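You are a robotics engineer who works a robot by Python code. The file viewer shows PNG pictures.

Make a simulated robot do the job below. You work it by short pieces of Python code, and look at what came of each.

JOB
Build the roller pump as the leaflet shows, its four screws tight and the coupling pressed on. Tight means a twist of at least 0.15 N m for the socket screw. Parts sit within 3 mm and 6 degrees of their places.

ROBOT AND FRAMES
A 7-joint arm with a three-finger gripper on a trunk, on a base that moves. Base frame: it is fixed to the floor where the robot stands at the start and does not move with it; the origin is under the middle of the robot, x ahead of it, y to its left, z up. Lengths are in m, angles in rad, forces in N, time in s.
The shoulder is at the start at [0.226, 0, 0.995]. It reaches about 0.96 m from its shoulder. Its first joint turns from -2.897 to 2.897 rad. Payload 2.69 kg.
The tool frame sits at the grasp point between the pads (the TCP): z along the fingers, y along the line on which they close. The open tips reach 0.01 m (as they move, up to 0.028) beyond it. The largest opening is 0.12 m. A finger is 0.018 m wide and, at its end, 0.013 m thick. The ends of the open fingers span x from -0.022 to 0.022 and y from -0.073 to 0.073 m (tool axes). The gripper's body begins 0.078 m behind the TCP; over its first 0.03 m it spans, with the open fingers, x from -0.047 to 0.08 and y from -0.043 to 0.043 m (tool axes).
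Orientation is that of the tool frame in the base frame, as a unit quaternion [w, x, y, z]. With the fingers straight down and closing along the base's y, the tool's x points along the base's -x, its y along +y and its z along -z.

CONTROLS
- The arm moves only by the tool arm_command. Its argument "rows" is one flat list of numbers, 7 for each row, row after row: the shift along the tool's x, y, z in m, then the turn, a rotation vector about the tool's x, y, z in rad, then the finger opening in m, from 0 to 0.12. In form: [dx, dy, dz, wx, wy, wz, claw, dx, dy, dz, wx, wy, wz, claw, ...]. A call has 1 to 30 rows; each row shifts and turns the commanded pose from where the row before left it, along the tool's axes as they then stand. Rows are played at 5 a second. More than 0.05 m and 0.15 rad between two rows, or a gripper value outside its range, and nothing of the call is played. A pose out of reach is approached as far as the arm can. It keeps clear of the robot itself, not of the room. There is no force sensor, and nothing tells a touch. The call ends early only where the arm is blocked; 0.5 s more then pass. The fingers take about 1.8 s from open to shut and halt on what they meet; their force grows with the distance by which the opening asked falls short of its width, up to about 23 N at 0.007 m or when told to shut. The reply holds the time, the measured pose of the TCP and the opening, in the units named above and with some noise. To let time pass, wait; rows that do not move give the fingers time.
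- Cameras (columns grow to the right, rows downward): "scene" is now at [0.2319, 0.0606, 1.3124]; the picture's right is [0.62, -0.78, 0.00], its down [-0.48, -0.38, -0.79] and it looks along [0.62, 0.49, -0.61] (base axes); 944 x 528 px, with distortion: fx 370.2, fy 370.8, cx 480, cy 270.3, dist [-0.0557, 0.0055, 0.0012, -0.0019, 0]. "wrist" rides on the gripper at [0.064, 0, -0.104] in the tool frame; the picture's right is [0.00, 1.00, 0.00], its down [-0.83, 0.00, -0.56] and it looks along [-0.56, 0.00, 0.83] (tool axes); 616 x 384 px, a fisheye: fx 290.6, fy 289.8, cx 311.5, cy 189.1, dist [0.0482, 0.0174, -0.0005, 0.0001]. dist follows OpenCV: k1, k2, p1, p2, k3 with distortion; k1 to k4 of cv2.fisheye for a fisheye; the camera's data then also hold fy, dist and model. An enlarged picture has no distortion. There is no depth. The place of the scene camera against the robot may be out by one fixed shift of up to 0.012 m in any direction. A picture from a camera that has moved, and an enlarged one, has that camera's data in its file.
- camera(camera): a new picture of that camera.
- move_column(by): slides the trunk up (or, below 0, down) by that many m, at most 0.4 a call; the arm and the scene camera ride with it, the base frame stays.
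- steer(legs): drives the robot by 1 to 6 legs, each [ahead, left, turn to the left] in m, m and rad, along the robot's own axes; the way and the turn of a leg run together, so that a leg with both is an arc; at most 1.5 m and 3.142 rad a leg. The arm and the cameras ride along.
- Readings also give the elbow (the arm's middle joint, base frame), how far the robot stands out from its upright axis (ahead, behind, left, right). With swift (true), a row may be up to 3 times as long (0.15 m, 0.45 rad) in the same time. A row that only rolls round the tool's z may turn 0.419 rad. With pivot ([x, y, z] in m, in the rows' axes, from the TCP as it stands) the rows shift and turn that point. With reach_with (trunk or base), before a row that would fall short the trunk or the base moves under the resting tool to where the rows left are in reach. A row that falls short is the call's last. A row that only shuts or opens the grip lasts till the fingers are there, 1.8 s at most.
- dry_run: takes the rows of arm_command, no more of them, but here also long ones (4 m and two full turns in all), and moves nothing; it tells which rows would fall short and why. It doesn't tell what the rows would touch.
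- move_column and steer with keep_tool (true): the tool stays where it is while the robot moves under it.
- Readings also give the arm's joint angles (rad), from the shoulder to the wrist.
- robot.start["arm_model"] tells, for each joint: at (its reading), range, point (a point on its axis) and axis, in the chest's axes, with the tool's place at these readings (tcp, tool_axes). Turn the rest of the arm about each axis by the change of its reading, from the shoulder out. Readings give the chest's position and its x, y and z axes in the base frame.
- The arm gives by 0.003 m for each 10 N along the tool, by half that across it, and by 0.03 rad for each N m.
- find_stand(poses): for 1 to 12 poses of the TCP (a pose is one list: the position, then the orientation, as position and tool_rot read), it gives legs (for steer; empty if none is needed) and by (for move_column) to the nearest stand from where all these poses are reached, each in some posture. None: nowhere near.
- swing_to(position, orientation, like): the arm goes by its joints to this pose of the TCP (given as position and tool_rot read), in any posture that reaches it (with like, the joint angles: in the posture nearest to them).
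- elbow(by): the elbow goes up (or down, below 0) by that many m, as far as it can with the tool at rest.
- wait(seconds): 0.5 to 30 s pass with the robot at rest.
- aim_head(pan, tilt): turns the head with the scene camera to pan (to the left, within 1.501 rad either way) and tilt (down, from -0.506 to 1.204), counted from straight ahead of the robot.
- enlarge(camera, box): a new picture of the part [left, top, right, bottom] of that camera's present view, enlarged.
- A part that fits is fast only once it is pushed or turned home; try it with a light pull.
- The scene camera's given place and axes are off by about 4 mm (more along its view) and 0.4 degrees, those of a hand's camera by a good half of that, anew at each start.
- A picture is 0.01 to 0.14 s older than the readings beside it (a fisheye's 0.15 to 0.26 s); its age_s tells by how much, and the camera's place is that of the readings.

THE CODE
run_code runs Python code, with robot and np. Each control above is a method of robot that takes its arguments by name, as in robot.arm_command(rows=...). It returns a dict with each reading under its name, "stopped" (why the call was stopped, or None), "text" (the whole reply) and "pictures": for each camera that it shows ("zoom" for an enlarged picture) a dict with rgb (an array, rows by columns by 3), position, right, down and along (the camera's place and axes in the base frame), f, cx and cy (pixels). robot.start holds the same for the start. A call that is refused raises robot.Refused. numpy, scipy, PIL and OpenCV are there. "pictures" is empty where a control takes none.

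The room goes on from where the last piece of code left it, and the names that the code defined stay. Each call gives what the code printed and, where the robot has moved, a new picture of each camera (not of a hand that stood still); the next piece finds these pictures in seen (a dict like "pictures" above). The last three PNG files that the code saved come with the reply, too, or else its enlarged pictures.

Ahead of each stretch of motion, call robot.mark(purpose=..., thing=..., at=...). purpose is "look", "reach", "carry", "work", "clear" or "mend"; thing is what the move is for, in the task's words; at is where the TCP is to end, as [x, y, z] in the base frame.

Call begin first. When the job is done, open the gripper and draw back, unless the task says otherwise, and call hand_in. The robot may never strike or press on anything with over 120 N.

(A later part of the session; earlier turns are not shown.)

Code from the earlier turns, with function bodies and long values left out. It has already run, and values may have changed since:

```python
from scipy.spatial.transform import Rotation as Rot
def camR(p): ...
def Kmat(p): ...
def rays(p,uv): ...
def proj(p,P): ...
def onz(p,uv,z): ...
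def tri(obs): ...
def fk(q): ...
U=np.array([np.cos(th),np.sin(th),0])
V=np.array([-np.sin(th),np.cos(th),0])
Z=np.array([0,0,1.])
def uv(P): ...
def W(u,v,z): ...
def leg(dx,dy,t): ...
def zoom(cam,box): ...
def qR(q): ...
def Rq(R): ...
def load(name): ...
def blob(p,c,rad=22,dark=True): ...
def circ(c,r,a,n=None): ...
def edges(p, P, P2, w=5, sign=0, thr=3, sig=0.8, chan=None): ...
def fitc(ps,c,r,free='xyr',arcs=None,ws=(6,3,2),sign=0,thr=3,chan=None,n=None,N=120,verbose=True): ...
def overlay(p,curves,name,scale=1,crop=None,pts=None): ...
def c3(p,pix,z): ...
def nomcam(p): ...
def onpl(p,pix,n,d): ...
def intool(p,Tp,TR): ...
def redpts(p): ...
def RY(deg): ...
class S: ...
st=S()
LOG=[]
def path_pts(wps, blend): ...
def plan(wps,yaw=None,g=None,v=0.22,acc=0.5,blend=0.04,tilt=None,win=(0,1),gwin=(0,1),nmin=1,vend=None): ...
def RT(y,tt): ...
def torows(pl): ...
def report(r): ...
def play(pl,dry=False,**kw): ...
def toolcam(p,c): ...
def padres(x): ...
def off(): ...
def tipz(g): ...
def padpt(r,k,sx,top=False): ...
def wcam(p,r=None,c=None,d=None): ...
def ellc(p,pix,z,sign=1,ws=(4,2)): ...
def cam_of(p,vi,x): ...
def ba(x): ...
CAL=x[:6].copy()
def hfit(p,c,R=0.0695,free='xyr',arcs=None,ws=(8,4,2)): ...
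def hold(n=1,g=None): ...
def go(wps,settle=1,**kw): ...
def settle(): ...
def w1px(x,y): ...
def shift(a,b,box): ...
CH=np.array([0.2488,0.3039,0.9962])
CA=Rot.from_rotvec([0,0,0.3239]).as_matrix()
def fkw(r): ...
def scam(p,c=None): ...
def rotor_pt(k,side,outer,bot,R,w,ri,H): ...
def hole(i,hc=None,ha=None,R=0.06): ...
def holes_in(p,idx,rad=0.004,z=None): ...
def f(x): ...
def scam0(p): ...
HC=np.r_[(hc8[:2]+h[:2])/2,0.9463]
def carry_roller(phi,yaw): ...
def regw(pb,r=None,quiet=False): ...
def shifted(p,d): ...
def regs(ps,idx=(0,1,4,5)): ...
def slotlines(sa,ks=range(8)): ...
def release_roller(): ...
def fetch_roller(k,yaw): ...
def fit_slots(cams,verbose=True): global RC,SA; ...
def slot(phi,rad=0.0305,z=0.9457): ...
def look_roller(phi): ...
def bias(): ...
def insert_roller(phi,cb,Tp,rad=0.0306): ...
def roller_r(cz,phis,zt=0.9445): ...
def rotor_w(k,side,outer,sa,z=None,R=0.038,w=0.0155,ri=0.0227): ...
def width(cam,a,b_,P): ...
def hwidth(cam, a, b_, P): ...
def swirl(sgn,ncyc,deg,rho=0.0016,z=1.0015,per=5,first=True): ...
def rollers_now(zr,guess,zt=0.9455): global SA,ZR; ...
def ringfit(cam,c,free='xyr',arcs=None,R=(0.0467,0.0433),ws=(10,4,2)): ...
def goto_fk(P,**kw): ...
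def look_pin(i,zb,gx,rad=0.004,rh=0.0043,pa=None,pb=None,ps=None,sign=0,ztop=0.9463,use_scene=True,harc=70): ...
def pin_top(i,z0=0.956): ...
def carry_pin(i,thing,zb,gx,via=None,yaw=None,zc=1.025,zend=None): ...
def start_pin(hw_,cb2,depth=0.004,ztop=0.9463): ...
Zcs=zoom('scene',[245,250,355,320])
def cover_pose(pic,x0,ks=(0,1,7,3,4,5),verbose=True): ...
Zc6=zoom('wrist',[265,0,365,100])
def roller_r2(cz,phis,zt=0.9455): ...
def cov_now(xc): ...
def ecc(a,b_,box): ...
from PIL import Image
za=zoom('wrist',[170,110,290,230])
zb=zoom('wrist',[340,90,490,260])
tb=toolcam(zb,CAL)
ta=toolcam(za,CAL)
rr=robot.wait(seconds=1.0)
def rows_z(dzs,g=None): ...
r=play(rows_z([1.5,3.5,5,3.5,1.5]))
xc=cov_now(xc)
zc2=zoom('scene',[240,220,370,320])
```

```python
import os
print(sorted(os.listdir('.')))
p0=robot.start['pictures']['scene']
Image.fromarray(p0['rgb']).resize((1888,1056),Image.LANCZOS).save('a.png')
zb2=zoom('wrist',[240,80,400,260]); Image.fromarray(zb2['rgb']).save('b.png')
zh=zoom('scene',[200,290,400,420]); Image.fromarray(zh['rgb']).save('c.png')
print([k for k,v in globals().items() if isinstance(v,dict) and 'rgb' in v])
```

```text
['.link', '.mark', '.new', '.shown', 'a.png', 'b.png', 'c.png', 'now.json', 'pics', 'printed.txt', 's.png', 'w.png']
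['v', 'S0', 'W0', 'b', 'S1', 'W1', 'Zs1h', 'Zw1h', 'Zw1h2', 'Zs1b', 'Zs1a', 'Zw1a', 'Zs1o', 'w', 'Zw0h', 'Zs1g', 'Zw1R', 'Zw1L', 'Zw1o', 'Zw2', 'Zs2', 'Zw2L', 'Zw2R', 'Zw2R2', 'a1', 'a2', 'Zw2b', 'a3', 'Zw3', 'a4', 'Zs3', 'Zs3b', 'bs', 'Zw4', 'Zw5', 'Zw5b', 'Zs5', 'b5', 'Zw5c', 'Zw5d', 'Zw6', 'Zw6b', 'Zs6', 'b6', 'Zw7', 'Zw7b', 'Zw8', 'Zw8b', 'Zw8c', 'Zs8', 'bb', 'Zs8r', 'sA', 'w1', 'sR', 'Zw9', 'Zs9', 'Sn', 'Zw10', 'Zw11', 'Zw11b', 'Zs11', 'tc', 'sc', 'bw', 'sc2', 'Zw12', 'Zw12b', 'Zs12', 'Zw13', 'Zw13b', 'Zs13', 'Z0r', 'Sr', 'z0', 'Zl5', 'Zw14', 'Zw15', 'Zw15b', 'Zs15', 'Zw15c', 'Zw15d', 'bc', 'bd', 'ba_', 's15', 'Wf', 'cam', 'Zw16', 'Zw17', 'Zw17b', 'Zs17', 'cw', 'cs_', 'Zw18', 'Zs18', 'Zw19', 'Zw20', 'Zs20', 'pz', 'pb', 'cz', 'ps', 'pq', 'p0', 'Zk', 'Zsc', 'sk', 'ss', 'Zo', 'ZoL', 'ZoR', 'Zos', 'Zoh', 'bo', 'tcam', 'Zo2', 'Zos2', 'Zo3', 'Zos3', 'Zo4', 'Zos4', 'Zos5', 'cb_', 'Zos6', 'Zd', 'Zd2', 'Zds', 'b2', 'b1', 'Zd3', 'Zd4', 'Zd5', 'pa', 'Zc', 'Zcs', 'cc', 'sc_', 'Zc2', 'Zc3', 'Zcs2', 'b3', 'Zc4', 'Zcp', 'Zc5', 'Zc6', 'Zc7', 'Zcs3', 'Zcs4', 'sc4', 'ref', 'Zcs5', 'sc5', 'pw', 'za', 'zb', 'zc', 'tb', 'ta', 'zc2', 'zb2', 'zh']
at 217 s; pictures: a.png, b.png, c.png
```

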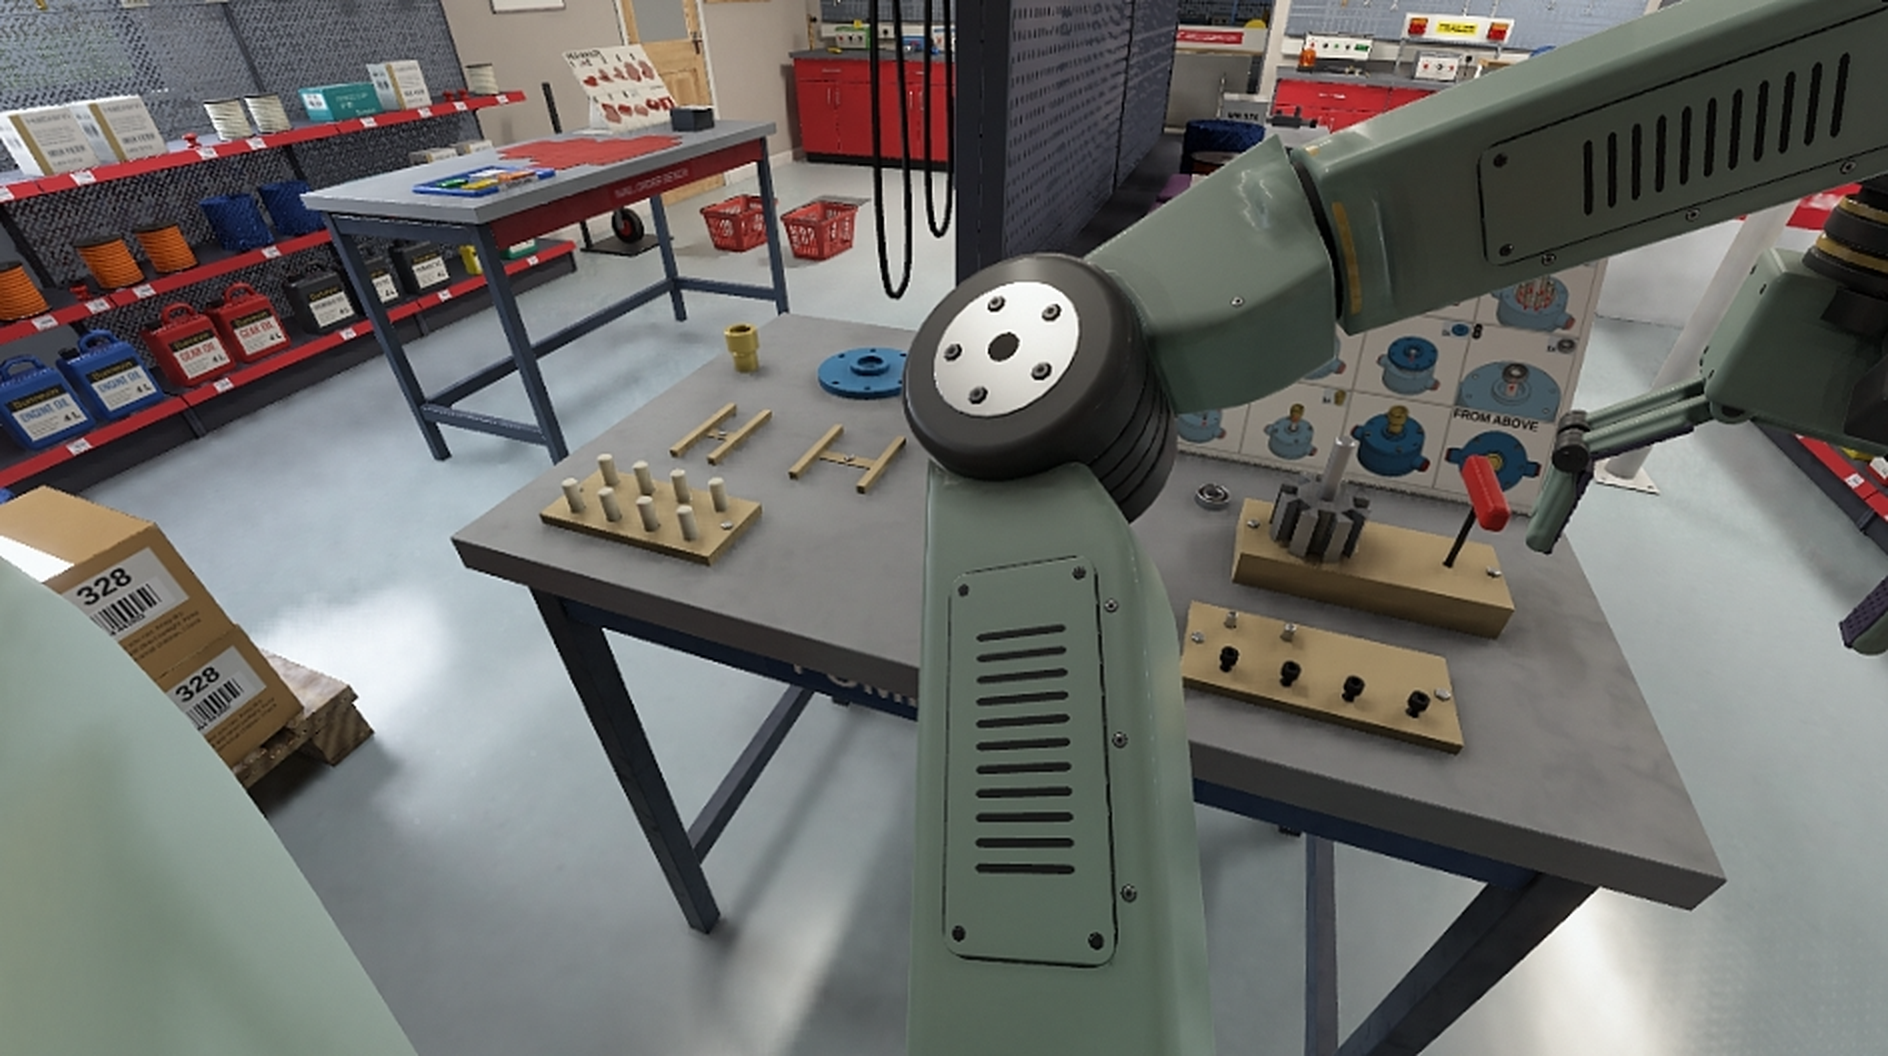

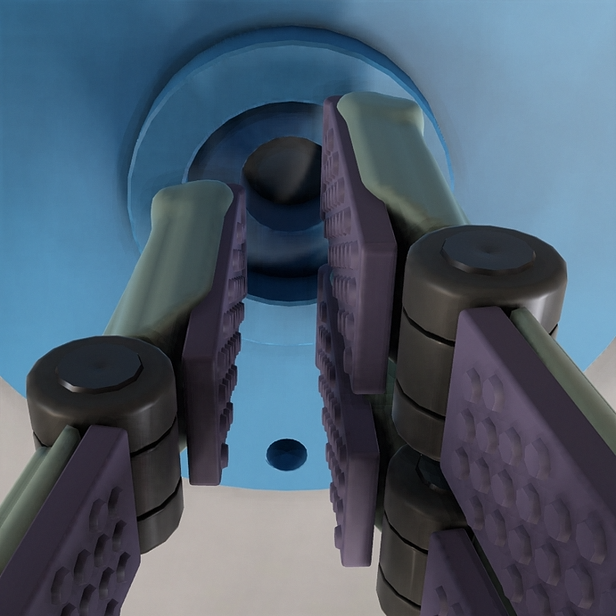

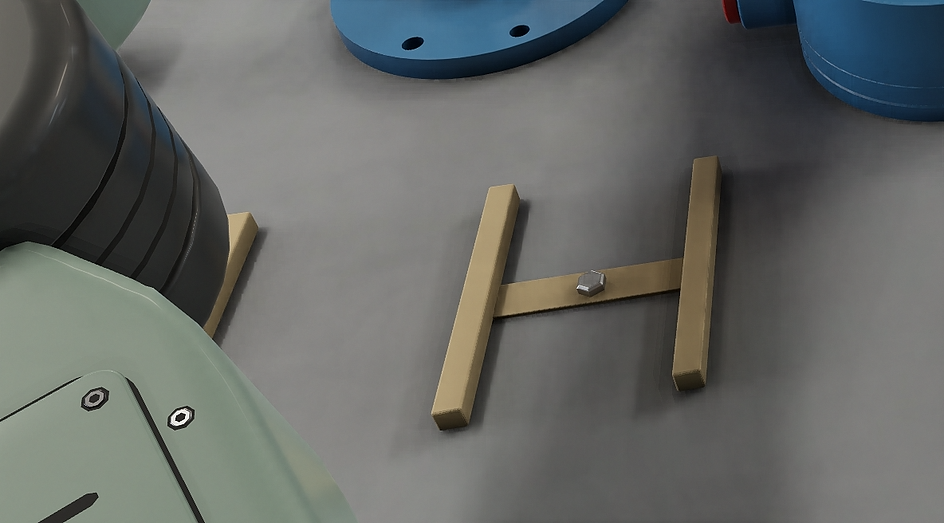

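```python
t2=toolcam(zb2,CAL)
for nm,tc,pix,x in (('pairF front',t2,[(323,100),(362,250)],0.022),('pairF rear',t2,[(321,215),(358,392)],0.004),('pairR rear',t2,[(317,365),(342,565)],-0.022),
                    ('single front',t2,[(245,187),(219,365)],0.009),('single rear',t2,[(246,295),(220,483)],-0.009)):
    P=onpl(tc,np.array(pix,float),[1,0,0],x); d=P[0]-P[1]
    print(nm,np.round(P*1e3,1).tolist(),'lean deg',round(np.degrees(np.arctan2(d[1],d[2])),1))
sh=scam(zh)
for nm,pix,z in (('L near bottom',[(438,430),(468,425)],0.880),('R near bottom',[(678,391),(705,387)],0.880)):
    print(nm,[uv(q) for q in onz(sh,np.array(pix,float),z)])
for z in (0.888,0.890,0.892):
    print(z,[uv(q)[:2] for q in onz(sh,np.array([(431,413),(463,408),(490,187),(514,184),(672,373),(701,369),(694,158),(718,156),(228,214),(250,211)],float),z)])
zc3=zoom('scene',[255,250,345,315]); Image.fromarray(zc3['rgb']).save('c.png')
Image.fromarray(Zc6['rgb']).save('a.png');Image.fromarray(Zcs['rgb']).save('b.png')
```

```text
pairF front [[22.0, 5.5, 26.5], [22.0, 7.4, -20.5]] lean deg -2.4
pairF rear [[4.0, 5.8, 28.3], [4.0, 8.1, -18.7]] lean deg -2.8
pairR rear [[-22.0, 5.8, 26.7], [-22.0, 7.5, -19.0]] lean deg -2.0
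single front [[9.0, -5.6, 26.9], [9.0, -6.8, -21.1]] lean deg 1.5
single rear [[-9.0, -5.7, 26.8], [-9.0, -7.4, -18.7]] lean deg 2.1
L near bottom [array([0.201 , 0.2517, 0.88  ]), array([0.201 , 0.2419, 0.88  ])]
R near bottom [array([0.2007, 0.1715, 0.88  ]), array([0.2005, 0.1622, 0.88  ])]
0.888 [array([0.2022, 0.2519]), array([0.2021, 0.2416]), array([0.3108, 0.2514]), array([0.3106, 0.2422]), array([0.2025, 0.1721]), array([0.2022, 0.1622]), array([0.3111, 0.1718]), array([0.3103, 0.1622]), array([0.3162, 0.3502]), array([0.3162, 0.3422])]
0.89 [array([0.2006, 0.251 ]), array([0.2005, 0.2407]), array([0.3086, 0.2505]), array([0.3084, 0.2414]), array([0.2008, 0.1716]), array([0.2005, 0.1617]), array([0.3089, 0.1713]), array([0.3081, 0.1617]), array([0.314 , 0.3489]), array([0.314 , 0.3409])]
0.892 [array([0.1989, 0.2501]), array([0.1988, 0.2399]), array([0.3064, 0.2497]), array([0.3062, 0.2405]), array([0.1992, 0.171 ]), array([0.1989, 0.1612]), array([0.3068, 0.1708]), array([0.306 , 0.1612]), array([0.3118, 0.3475]), array([0.3118, 0.3396])]
at 217 s; pictures: c.png, a.png, b.png
```

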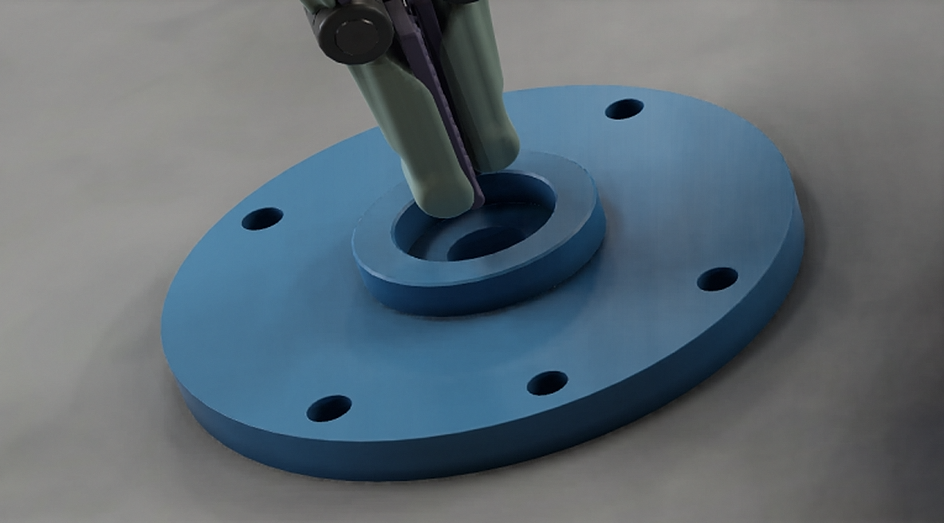

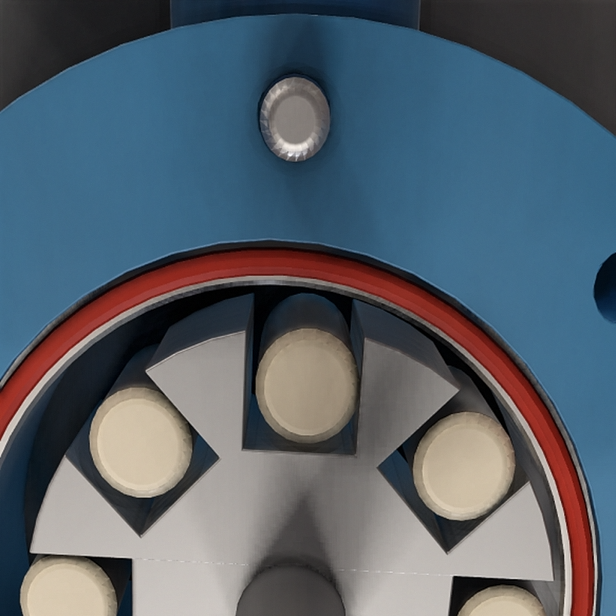

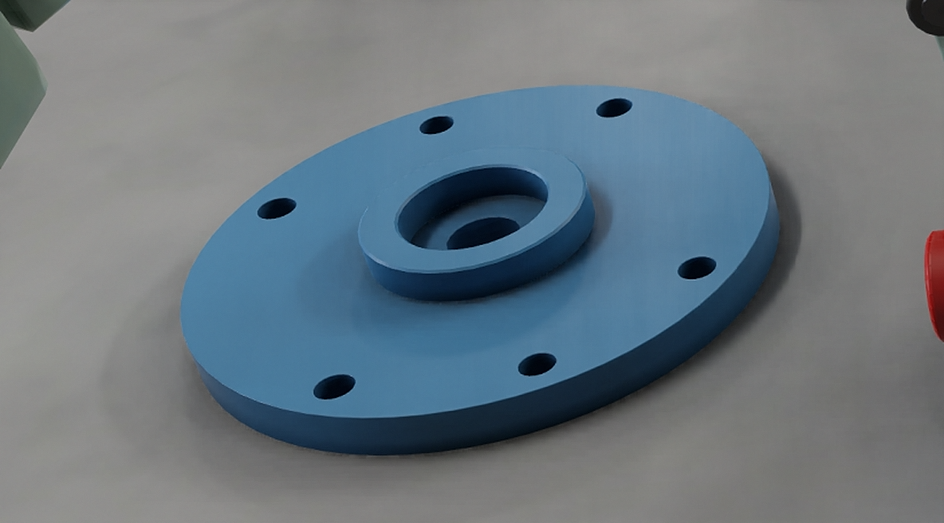

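```python
xc=cov_now(np.array([0.0003,0.0005,0.052,0,0.004,0]))
Tp,TR=fkw(st.r); Cc=Tp+TR@xc[:3]
Rc=TR@Rot.from_rotvec(xc[3:]).as_matrix(); ax=Rc[:,0]; yc=np.degrees(np.arctan2(ax@V,ax@U))%360-180
print('cover yaw',yc,'centre',uv(Cc))
def tilt_to(yaw,beta):
    d=-RY(yaw)[:,1]; return np.radians(beta)*np.cross(Z,d), d
tl,d=tilt_to(yc,5.0)
Pg=Cc+d*(0.0216+0.0017); Pg[2]=0.9062
Pg=Pg+U*0.0006+V*0.0017
print(uv(Pg))
pl=plan([Pg+Z*0.016],yaw=yc,tilt=tl,g=0.108,nmin=8)
p_=Pg+Z*0.016
pl+=[(Pg+Z*h,yc,tl,0.108) for h in (0.011,0.005,0.002,0.001)]
play(pl,dry=True)
```

```text
cover in tool mm [-0.52  1.23 51.19] rot deg [-0.07  0.47  0.01] hole r 0.00451 n 241 inl 0.88
   cover world [0.4646 0.2792 0.8919]
cover yaw 21.892887446624286 centre [0.4646 0.2792 0.8919]
[0.4739 0.2593 0.9062]
every row is in reach
at 217 s; pictures: scene, wrist, 427_zoom.png
```

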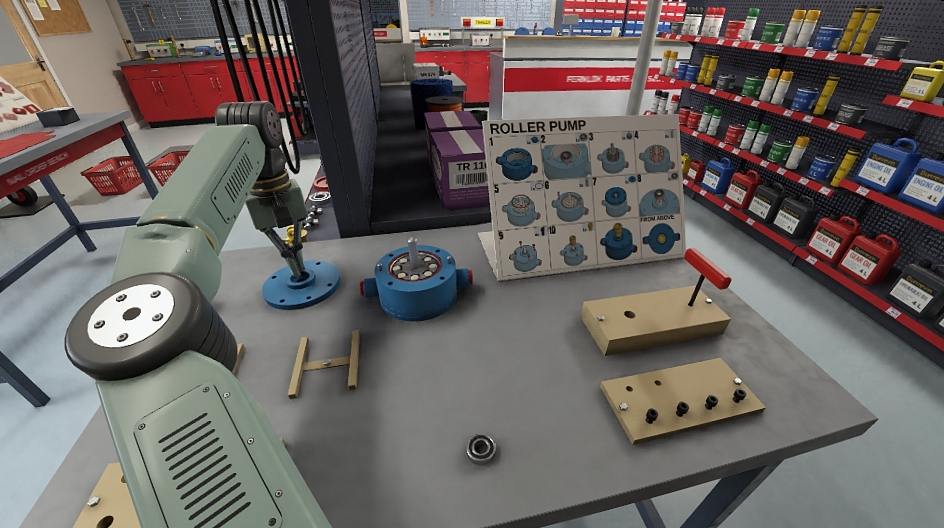

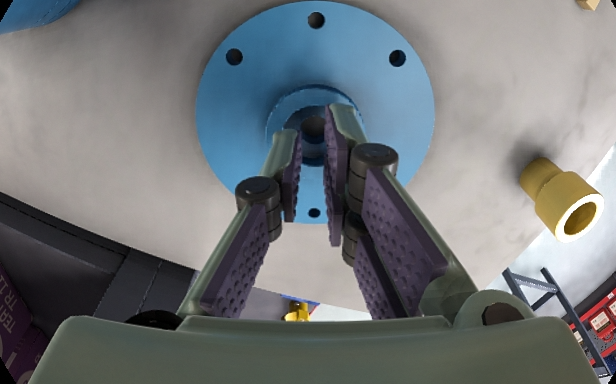

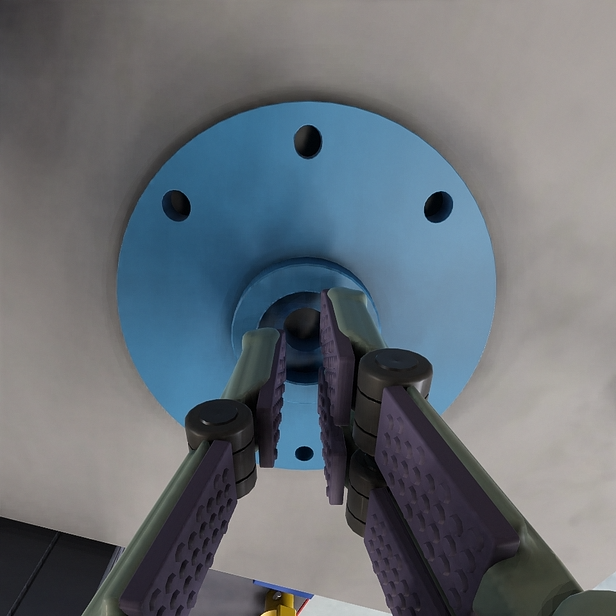

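```python
robot.mark(purpose='mend',thing='cover',at=[float(x) for x in Pg])
zs=[0.944,0.944,0.944,0.943,0.941,0.937,0.931,0.923,0.915,0.910,0.9075,0.907,0.907]
pl=[]; p_a=st.p.copy(); y_a=st.yaw
for i,z in enumerate(zs):
    f=min(1,(i+1)/7); f=f*f*(3-2*f); X=p_a+(Pg-p_a)*f; X[2]=z
    pl.append((X,y_a+(yc-y_a)*f,tl*f,min(0.108,0.0136*(i+1))))
r=play(pl)
def cov_guess(Cw,yaw,tiltv=np.zeros(3)):
    Tp,TR=fkw(st.r); return np.r_[TR.T@(Cw-Tp),Rot.from_matrix(TR.T@RT(yaw,tiltv)).as_rotvec()]
def cov_now2(x0):
    pic=zoom('wrist',[170,0,530,270]); x=cover_pose(pic,x0); Tp,TR=fkw(st.r); Rw=TR@Rot.from_rotvec(x[3:]).as_matrix()
    n=-Rw[:,2]; print('   cover world',uv(Tp+TR@x[:3]),'yaw %.2f'%(np.degrees(np.arctan2(Rw[:,0]@V,Rw[:,0]@U))%360-180),'normal lean deg u,v',np.round(np.degrees([n@U,n@V]),2),'pitch',st.r['chest axes'][0][2]); 
    globals()['CP']=pic
    return x
xc=cov_now2(cov_guess(Cc,yc))
zc3=zoom('scene',[245,235,365,320]); Image.fromarray(zc3['rgb']).save('c.png'); Image.fromarray(CP['rgb']).save('a.png')
```

```text
t 219.2 cmd [0.4739 0.2593 0.907 ] yaw 21.9 | fk-cmd mm [-0.7 -1.  -1.8] read-cmd [ 0.5  0.4 -1.4] rot mrad [ 0.4 -4.   2. ] grip 0.1077
   q [-0.665, 1.778, 1.518, 0.836, 1.527, 1.791, 2.583] elbow [0.1275 0.2726 1.0734] chest [0.2494, 0.305, 0.9969] 
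cover in tool mm [ 0.81 20.19 16.17] rot deg [5.02 0.48 0.13] hole r 0.00453 n 321 inl 0.94
   cover world [0.4644 0.2779 0.8908] yaw 21.90 normal lean deg u,v [0.21 0.17] pitch 0.0
at 219 s; pictures: scene, wrist, c.png, a.png
```

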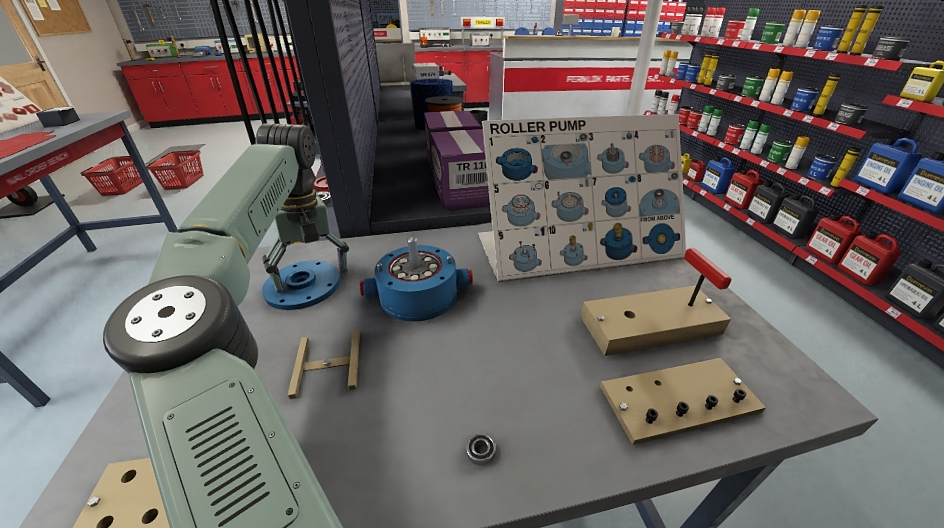

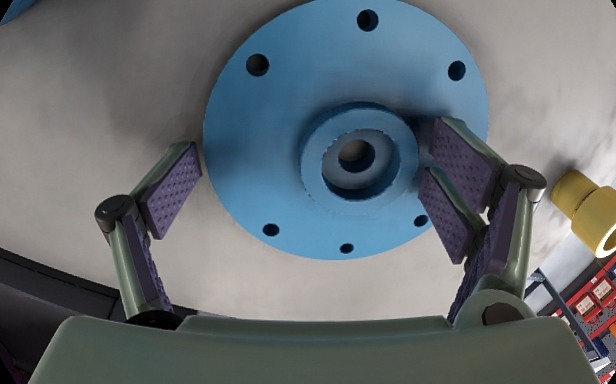

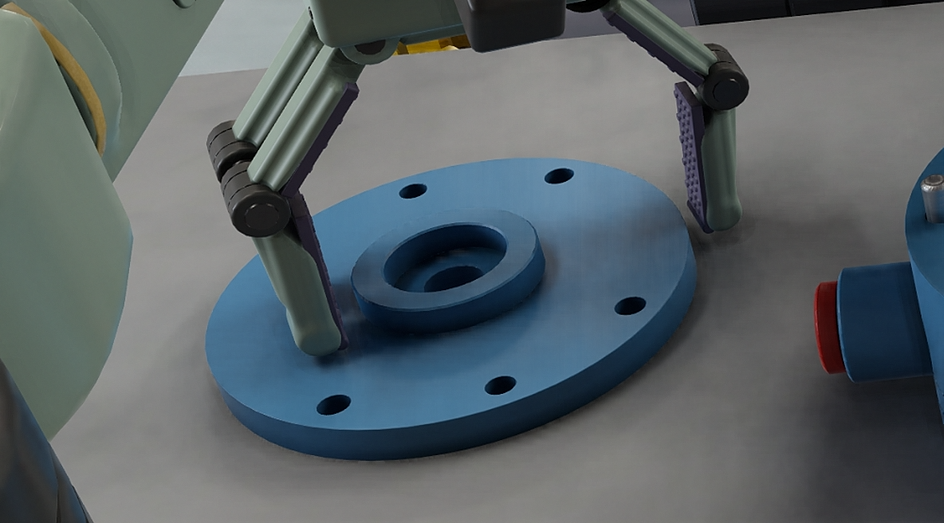

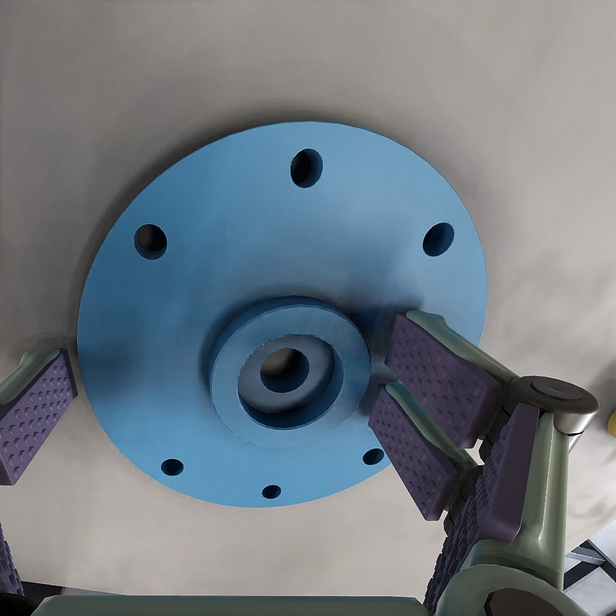

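```python
R_=RY(st.yaw); X=st.p+R_[:,0]*0.0007-R_[:,1]*0.0017
robot.mark(purpose='reach',thing='cover',at=[float(x) for x in X])
r=play([(X,st.yaw,st.tilt,0.101),(X,st.yaw,st.tilt,0.094),(X,st.yaw,st.tilt,0.08),(X,st.yaw,st.tilt,0.0)])
xc=cov_now2(xc+np.array([-0.0007,0.0017,0,0,0,0]))
zc3=zoom('scene',[245,235,365,320]); Image.fromarray(zc3['rgb']).save('c.png'); Image.fromarray(CP['rgb']).save('a.png')
```

```text
t 220.4 cmd [0.4739 0.2574 0.907 ] yaw 21.9 | fk-cmd mm [-0.9 -0.2 -0.7] read-cmd [1.5 0.9 0.4] rot mrad [ 2.7 -4.5  1.1] grip 0.0977
   q [-0.665, 1.78, 1.518, 0.84, 1.527, 1.792, 2.58] elbow [0.1269 0.2719 1.073 ] chest [0.2491, 0.3051, 0.997] 
cover in tool mm [-0.24 21.52 17.39] rot deg [5.11 0.44 0.19] hole r 0.00452 n 304 inl 0.93
   cover world [0.4647 0.2786 0.8909] yaw 21.79 normal lean deg u,v [0.12 0.11] pitch 0.0003
at 220 s; pictures: scene, wrist, c.png, a.png
```

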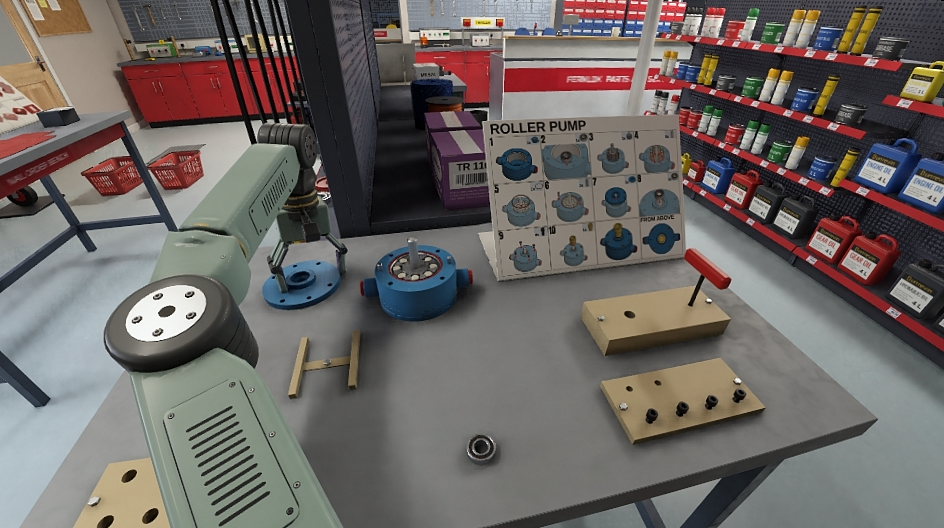

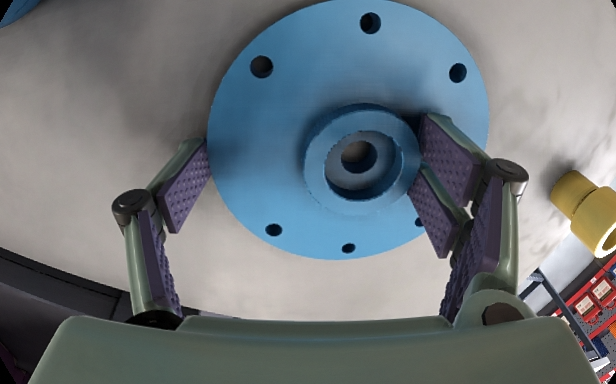

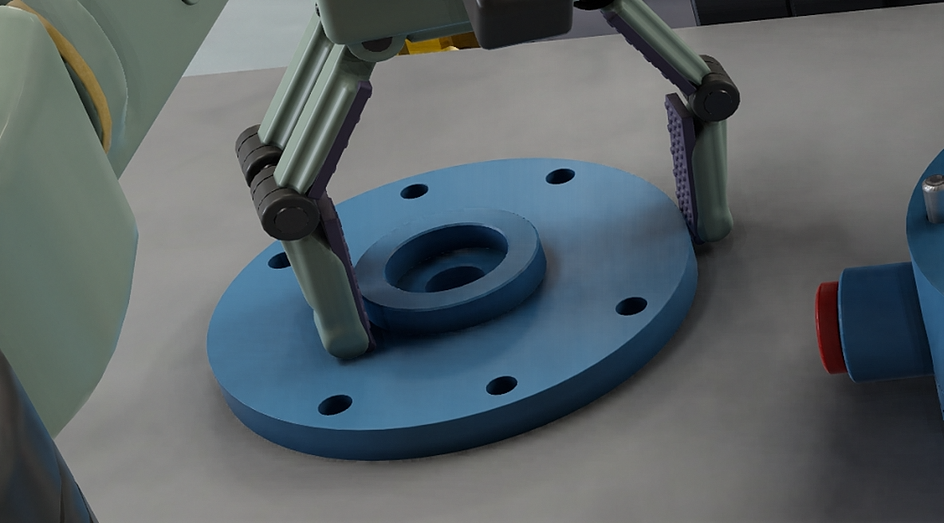

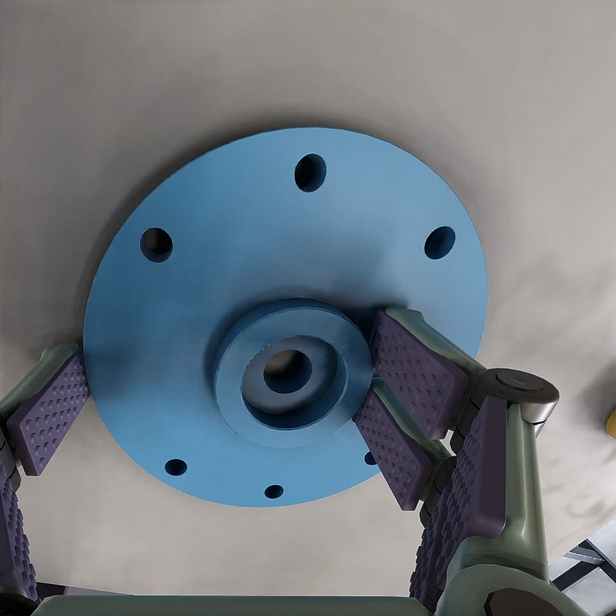

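```python
robot.mark(purpose='carry',thing='cover',at=[float(x) for x in st.p+Z*0.011])
r=play(rows_z([1.5,2,2,2,2,1.5,0,0]))
xc=cov_now2(xc)
zc3=zoom('scene',[245,235,365,320]); Image.fromarray(zc3['rgb']).save('c.png'); Image.fromarray(CP['rgb']).save('a.png')
```

```text
t 222.1 cmd [0.4739 0.2574 0.918 ] yaw 21.9 | fk-cmd mm [-0.9 -1.3 -5.2] read-cmd [ 1.   0.8 -5.6] rot mrad [-8.9 -4.5  2.3] grip 0.097
   q [-0.66, 1.787, 1.511, 0.824, 1.518, 1.801, 2.587] elbow [0.1266 0.2721 1.0778] chest [0.2507, 0.306, 0.9959] 
cover in tool mm [-0.19 21.57 19.09] rot deg [ 2.64 -0.83  0.57] hole r 0.00453 n 306 inl 0.92
   cover world [0.4645 0.2775 0.8955] yaw 21.41 normal lean deg u,v [-0.13 -1.98] pitch -0.0013
at 222 s; pictures: scene, wrist, c.png, a.png
```

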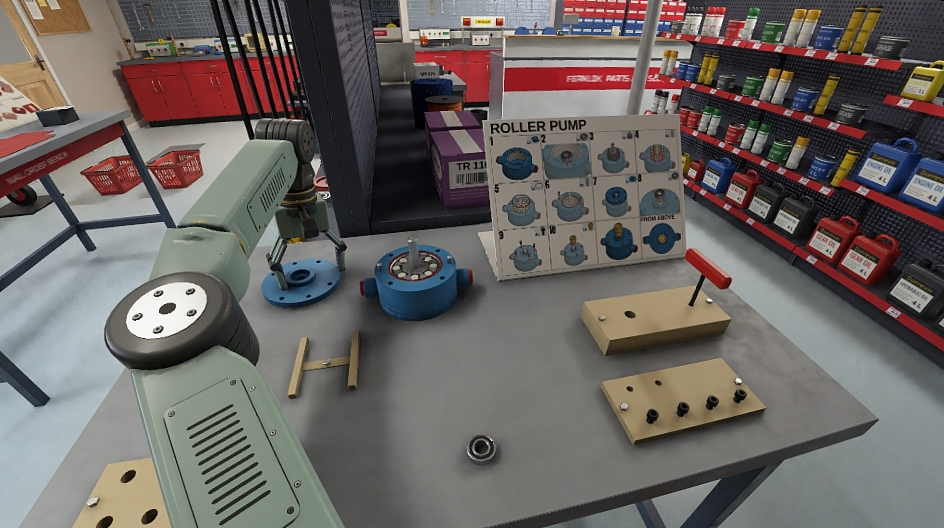

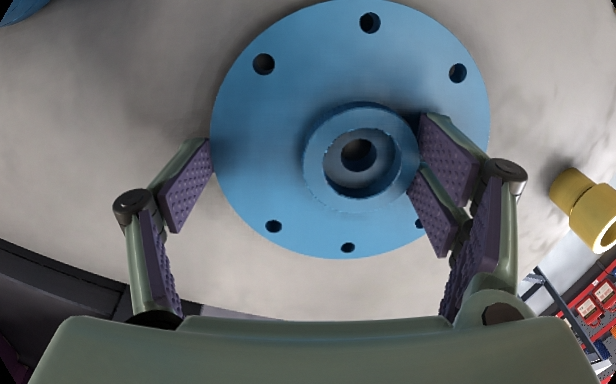

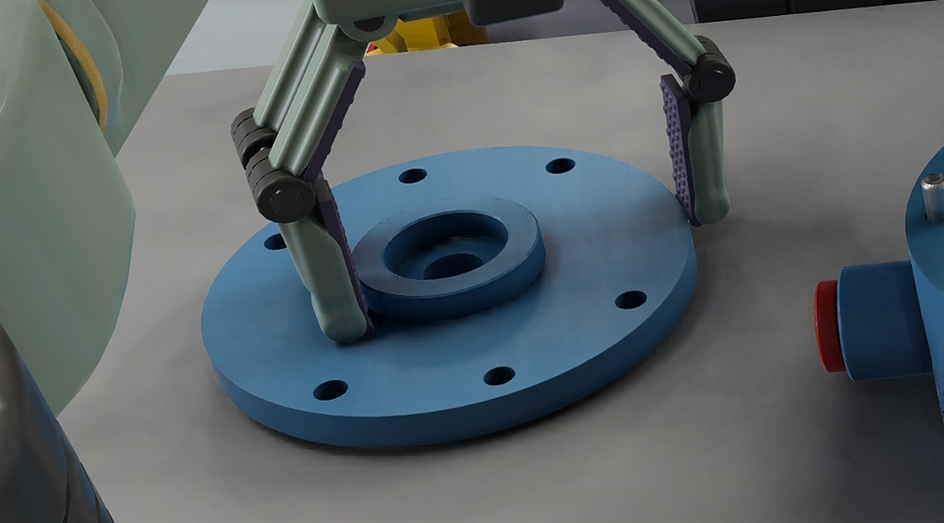

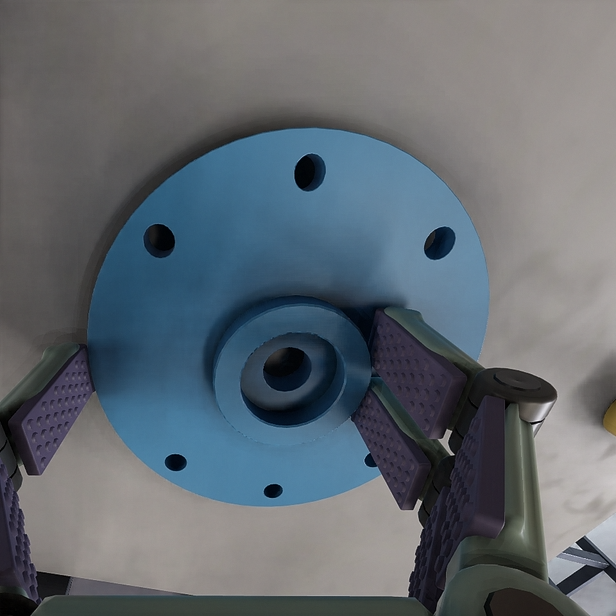

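```python
rr=robot.wait(seconds=1.0); st.r=rr; report(rr); LOG.append((st.p.copy(),st.R.copy(),{k:v for k,v in rr.items() if k!='pictures'}))
xc=cov_now2(xc)
zc3=zoom('scene',[245,235,365,320]); Image.fromarray(zc3['rgb']).save('c.png')
```

```text
t 223.1 cmd [0.4739 0.2574 0.918 ] yaw 21.9 | fk-cmd mm [-0.9 -1.3 -5.2] read-cmd [ 1.   0.8 -5.7] rot mrad [-8.9 -4.5  2.3] grip 0.097
   q [-0.66, 1.787, 1.511, 0.824, 1.518, 1.801, 2.587] elbow [0.1266 0.2721 1.0778] chest [0.2506, 0.306, 0.9959] 
cover in tool mm [-0.19 21.56 19.11] rot deg [ 2.64 -0.84  0.57] hole r 0.00452 n 305 inl 0.93
   cover world [0.4645 0.2775 0.8955] yaw 21.41 normal lean deg u,v [-0.14 -1.98] pitch -0.0012
at 223 s; pictures: scene, wrist, c.png
```

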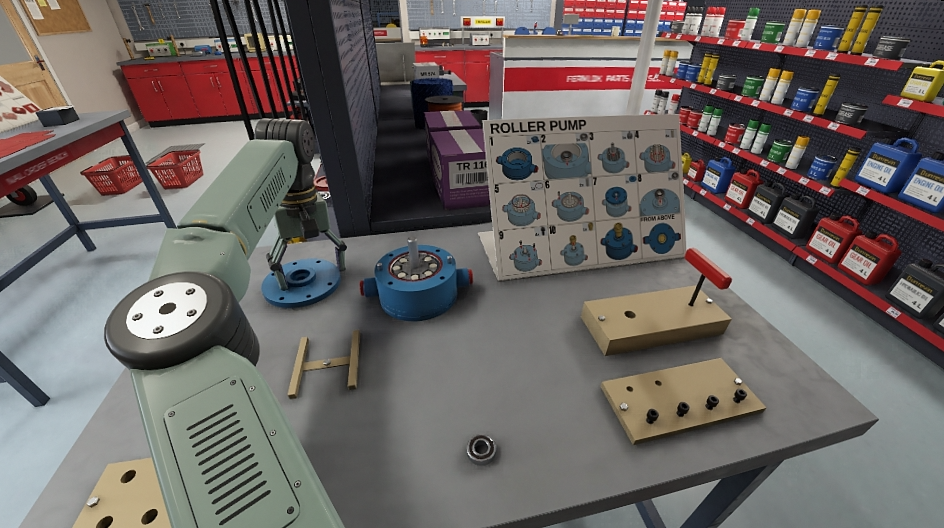

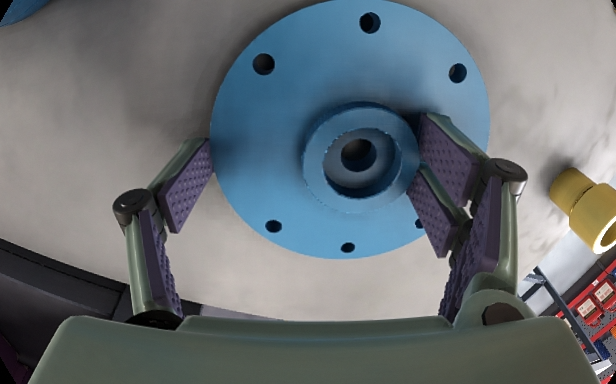

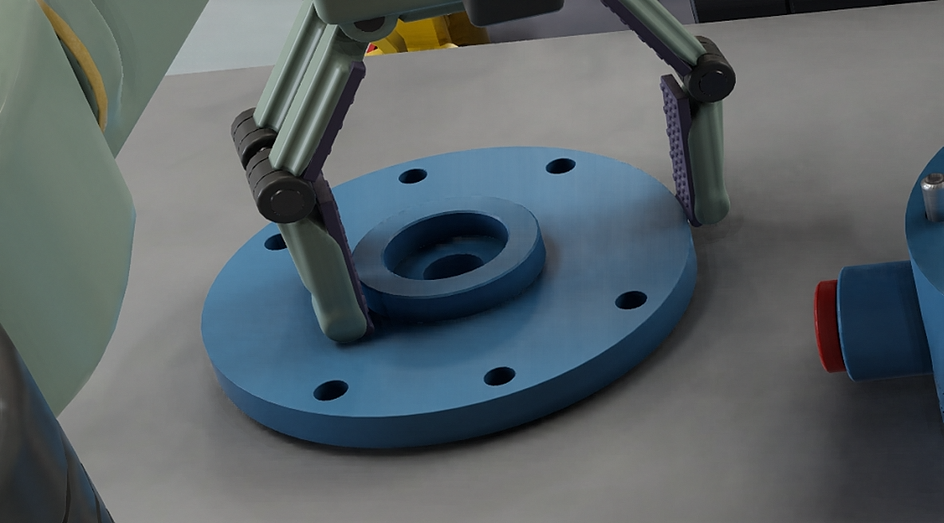

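```python
tl0=st.tilt.copy()
# rotation that brings the cover's normal upright
Tp,TR=fkw(st.r); n=-(TR@Rot.from_rotvec(xc[3:]).as_matrix())[:,2]; fix=np.cross(n,Z)
tl1=(Rot.from_rotvec(fix)*Rot.from_rotvec(tl0)).as_rotvec(); print(np.degrees(tl0),np.degrees(tl1))
pl=rows_z([3,7,7,3,0,0,0]); fs=[0.15,0.5,0.85,1,1,1,1]
pl=[(p,y,tl0+(tl1-tl0)*f,g) for (p,y,_,g),f in zip(pl,fs)]
robot.mark(purpose='carry',thing='cover',at=[float(x) for x in pl[-1][0]])
r=play(pl)
xc=cov_now2(xc)
zc3=zoom('scene',[245,225,365,310]); Image.fromarray(zc3['rgb']).save('c.png')
```

```text
[ 3.798  3.252 -0.   ] [ 1.8806  2.7484 -0.0377]
t 225.3 cmd [0.4739 0.2574 0.938 ] yaw 21.9 | fk-cmd mm [-1.2 -2.3  1. ] read-cmd [-0.4 -1.8  0.7] rot mrad [-0.6 -0.8  3.5] grip 0.097
   q [-0.628, 1.819, 1.496, 0.742, 1.497, 1.843, 2.628] elbow [0.1294 0.2566 1.0873] chest [0.2506, 0.306, 0.9959] 
cover in tool mm [-0.2  21.56 19.13] rot deg [ 2.62 -0.83  0.57] hole r 0.00453 n 303 inl 0.92
   cover world [0.4642 0.276  0.9211] yaw 21.48 normal lean deg u,v [ 0.22 -0.49] pitch -0.0011
at 225 s; pictures: scene, wrist, c.png
```

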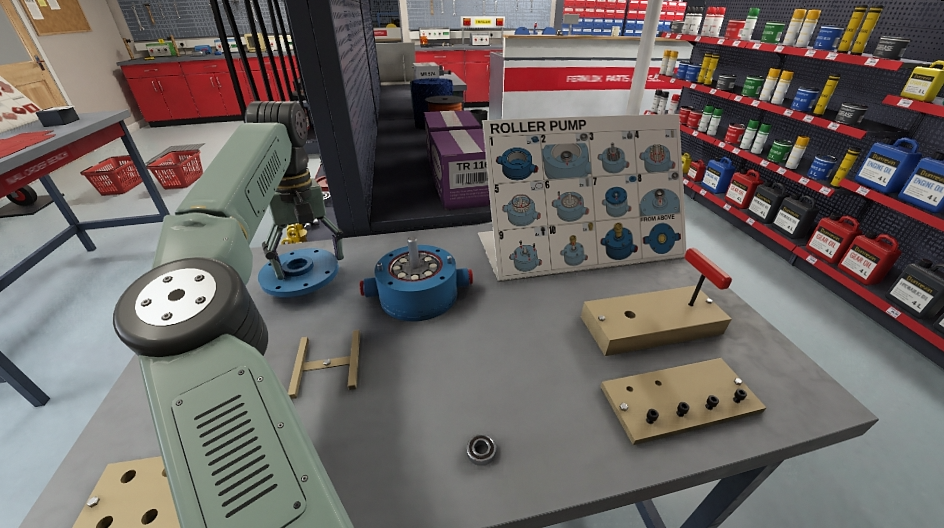

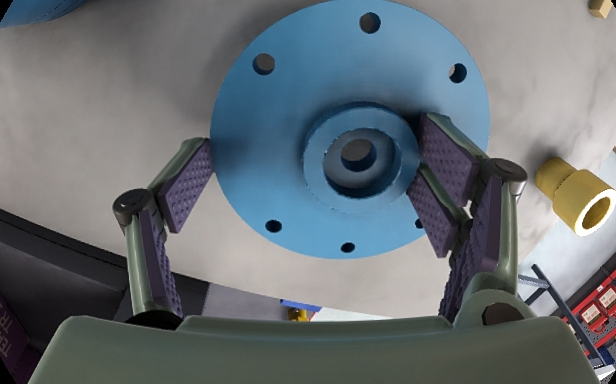

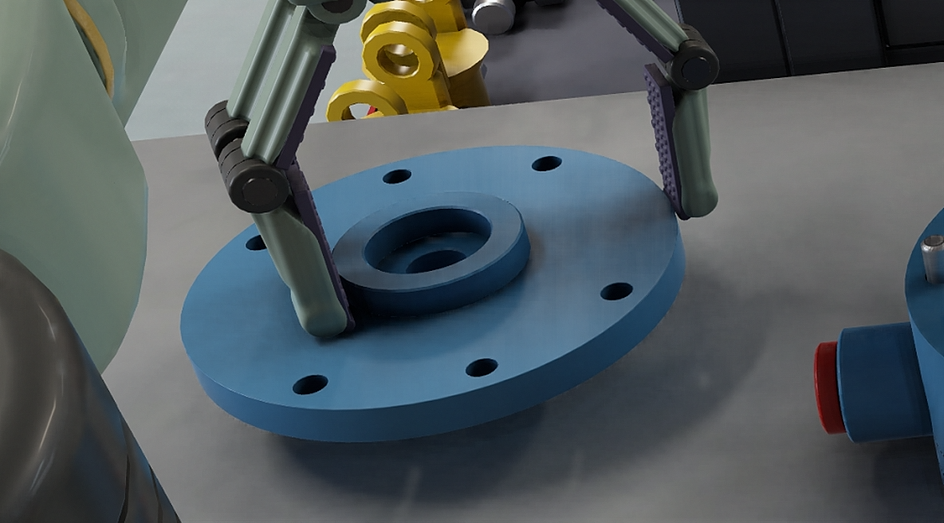

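```python
B0=np.array([0.1322,0.265,0.0])
def fkw(r):
    p,R,pts=fk(np.array(r['joint angles'])); P,Rr=CH+CA@p, CA@R
    ca=np.array(r['chest axes']); w_=np.cross(Z,ca[2]); 
    w_=np.cross(Z,-(ca[0][2]*ca[0]+ca[1][2]*ca[1])*[1,1,0])
    Q=Rot.from_rotvec(w_).as_matrix()
    return B0+Q@(P-B0), Q@Rr
xc=cov_now2(xc)
def hand_for(C,psi,x):
    Rrel=Rot.from_rotvec(x[3:]-np.radians([0,0.2,0])).as_matrix(); R=RY(psi)@Rrel.T
    return C-R@x[:3], psi, Rot.from_matrix(R@RY(psi).T).as_rotvec()
C0=st.p+st.R@xc[:3]; print(uv(C0))
print('HC',HC,'holes',uv(hole(1)),uv(hole(4)))
HCw=HC.copy() if abs(HC[0]-0.39)>0.05 else W(HC[0],HC[1],0.9463)
Ch=HCw.copy(); Ch[2]=1.0175; Ch=Ch+U*(-0.0003)+V*0.0013
P=path_pts([C0,W(0.460,0.262,0.972),W(0.432,0.182,1.022),Ch+Z*0.006+V*0.012+U*0.004,Ch],0.03)
# pace: vertical at most 45 mm/s, level at most 85 mm/s
dP=np.diff(P,axis=0); ds=np.sqrt((dP[:,2]/0.047)**2+(dP[:,0]**2+dP[:,1]**2)/0.088**2); s=np.r_[0,np.cumsum(ds)]; print('time at pace',s[-1])
ta_=0.8; T=s[-1]+ta_; n=int(np.ceil(T/0.2)); t=np.arange(1,n+1)/n; fa=ta_/T
f=np.where(t<fa,t*t/(2*fa*(1-fa)),np.where(t>1-fa,1-(1-t)**2/(2*fa*(1-fa)),(t-fa/2)/(1-fa)))
Cs=np.c_[[np.interp(f*s[-1],s,P[:,k]) for k in range(3)]].T
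psi0=21.48; psi1=88.5; fy=np.clip(t/0.9,0,1); fy=fy*fy*(3-2*fy)
pl=[]
for C,a in zip(Cs,fy):
    p,y,tt=hand_for(C,psi0+(psi1-psi0)*a,xc); pl.append((p,y,tt,0.0))
print(n); 
for C in Cs[::2]: print(uv(C),round(float(np.linalg.norm((C-HCw)[:2])),3))
print(np.round(np.array(torows(pl))[:3],4))
play(pl,dry=True); PLC=pl
```

```text
cover in tool mm [-0.2  21.56 19.12] rot deg [ 2.62 -0.83  0.57] hole r 0.00453 n 303 inl 0.93
   cover world [0.8612 0.193  0.9201] yaw 21.48 normal lean deg u,v [ 0.29 -0.48] pitch -0.0011
[0.8614 0.1952 0.9201]
HC [0.8836 0.497  0.9463] holes [ 0.7846 -0.0809  0.9463] [0.7876 0.0391 0.9463]
time at pace 10.683507087911275
58
[0.8593 0.1955 0.9204] 0.228
[0.8428 0.1983 0.9225] 0.226
[0.8116 0.2034 0.9266] 0.226
[0.7782 0.209  0.9309] 0.23
[0.7447 0.2146 0.9352] 0.239
[0.7113 0.2202 0.9395] 0.252
[0.6778 0.2257 0.9438] 0.269
[0.6444 0.2313 0.9482] 0.289
[0.611  0.2369 0.9525] 0.312
[0.5775 0.2424 0.9568] 0.336
[0.5441 0.248  0.9611] 0.362
[0.5107 0.2536 0.9654] 0.389
[0.4775 0.2578 0.9704] 0.416
[0.4552 0.2453 0.9822] 0.425
[0.4466 0.2236 0.996 ] 0.418
[0.4392 0.2014 1.0098] 0.412
[0.4467 0.1764 1.0209] 0.393
[0.4763 0.1586 1.0222] 0.358
[0.507  0.1422 1.0223] 0.323
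[0.5378 0.1259 1.0224] 0.288
[0.5686 0.1096 1.0226] 0.254
[0.5994 0.0933 1.0227] 0.219
[0.6302 0.077  1.0228] 0.184
[0.661  0.0607 1.023 ] 0.149
[0.6918 0.0444 1.0231] 0.115
[0.7226 0.028  1.0232] 0.08
[0.7534 0.0117 1.0233] 0.046
[ 0.781  -0.0051  1.0225] 0.017
[ 0.7863 -0.0181  1.0183] 0.003
[[ 0.0016  0.0013 -0.0004  0.0104  0.0028 -0.0046  0.    ]
 [ 0.0053  0.0033 -0.0006  0.0001  0.0002 -0.0037  0.    ]
 [ 0.0088  0.0056 -0.0009  0.0001  0.0003 -0.0061  0.    ]]
Traceback (most recent call last):
  File "code122", line 29, in <module>
    play(pl,dry=True); PLC=pl
    ~~~~^^^^^^^^^^^^^
  File "code17", line 51, in play
    return print(robot.dry_run(rows=sum(torows(pl),[]))['text'])
                 ~~~~~~~~~~~~~^^^^^^^^^^^^^^^^^^^^^^^^^
Refused: rows must be a list of 7 to 210 entries
at 225 s; pictures: 450_zoom.png
```

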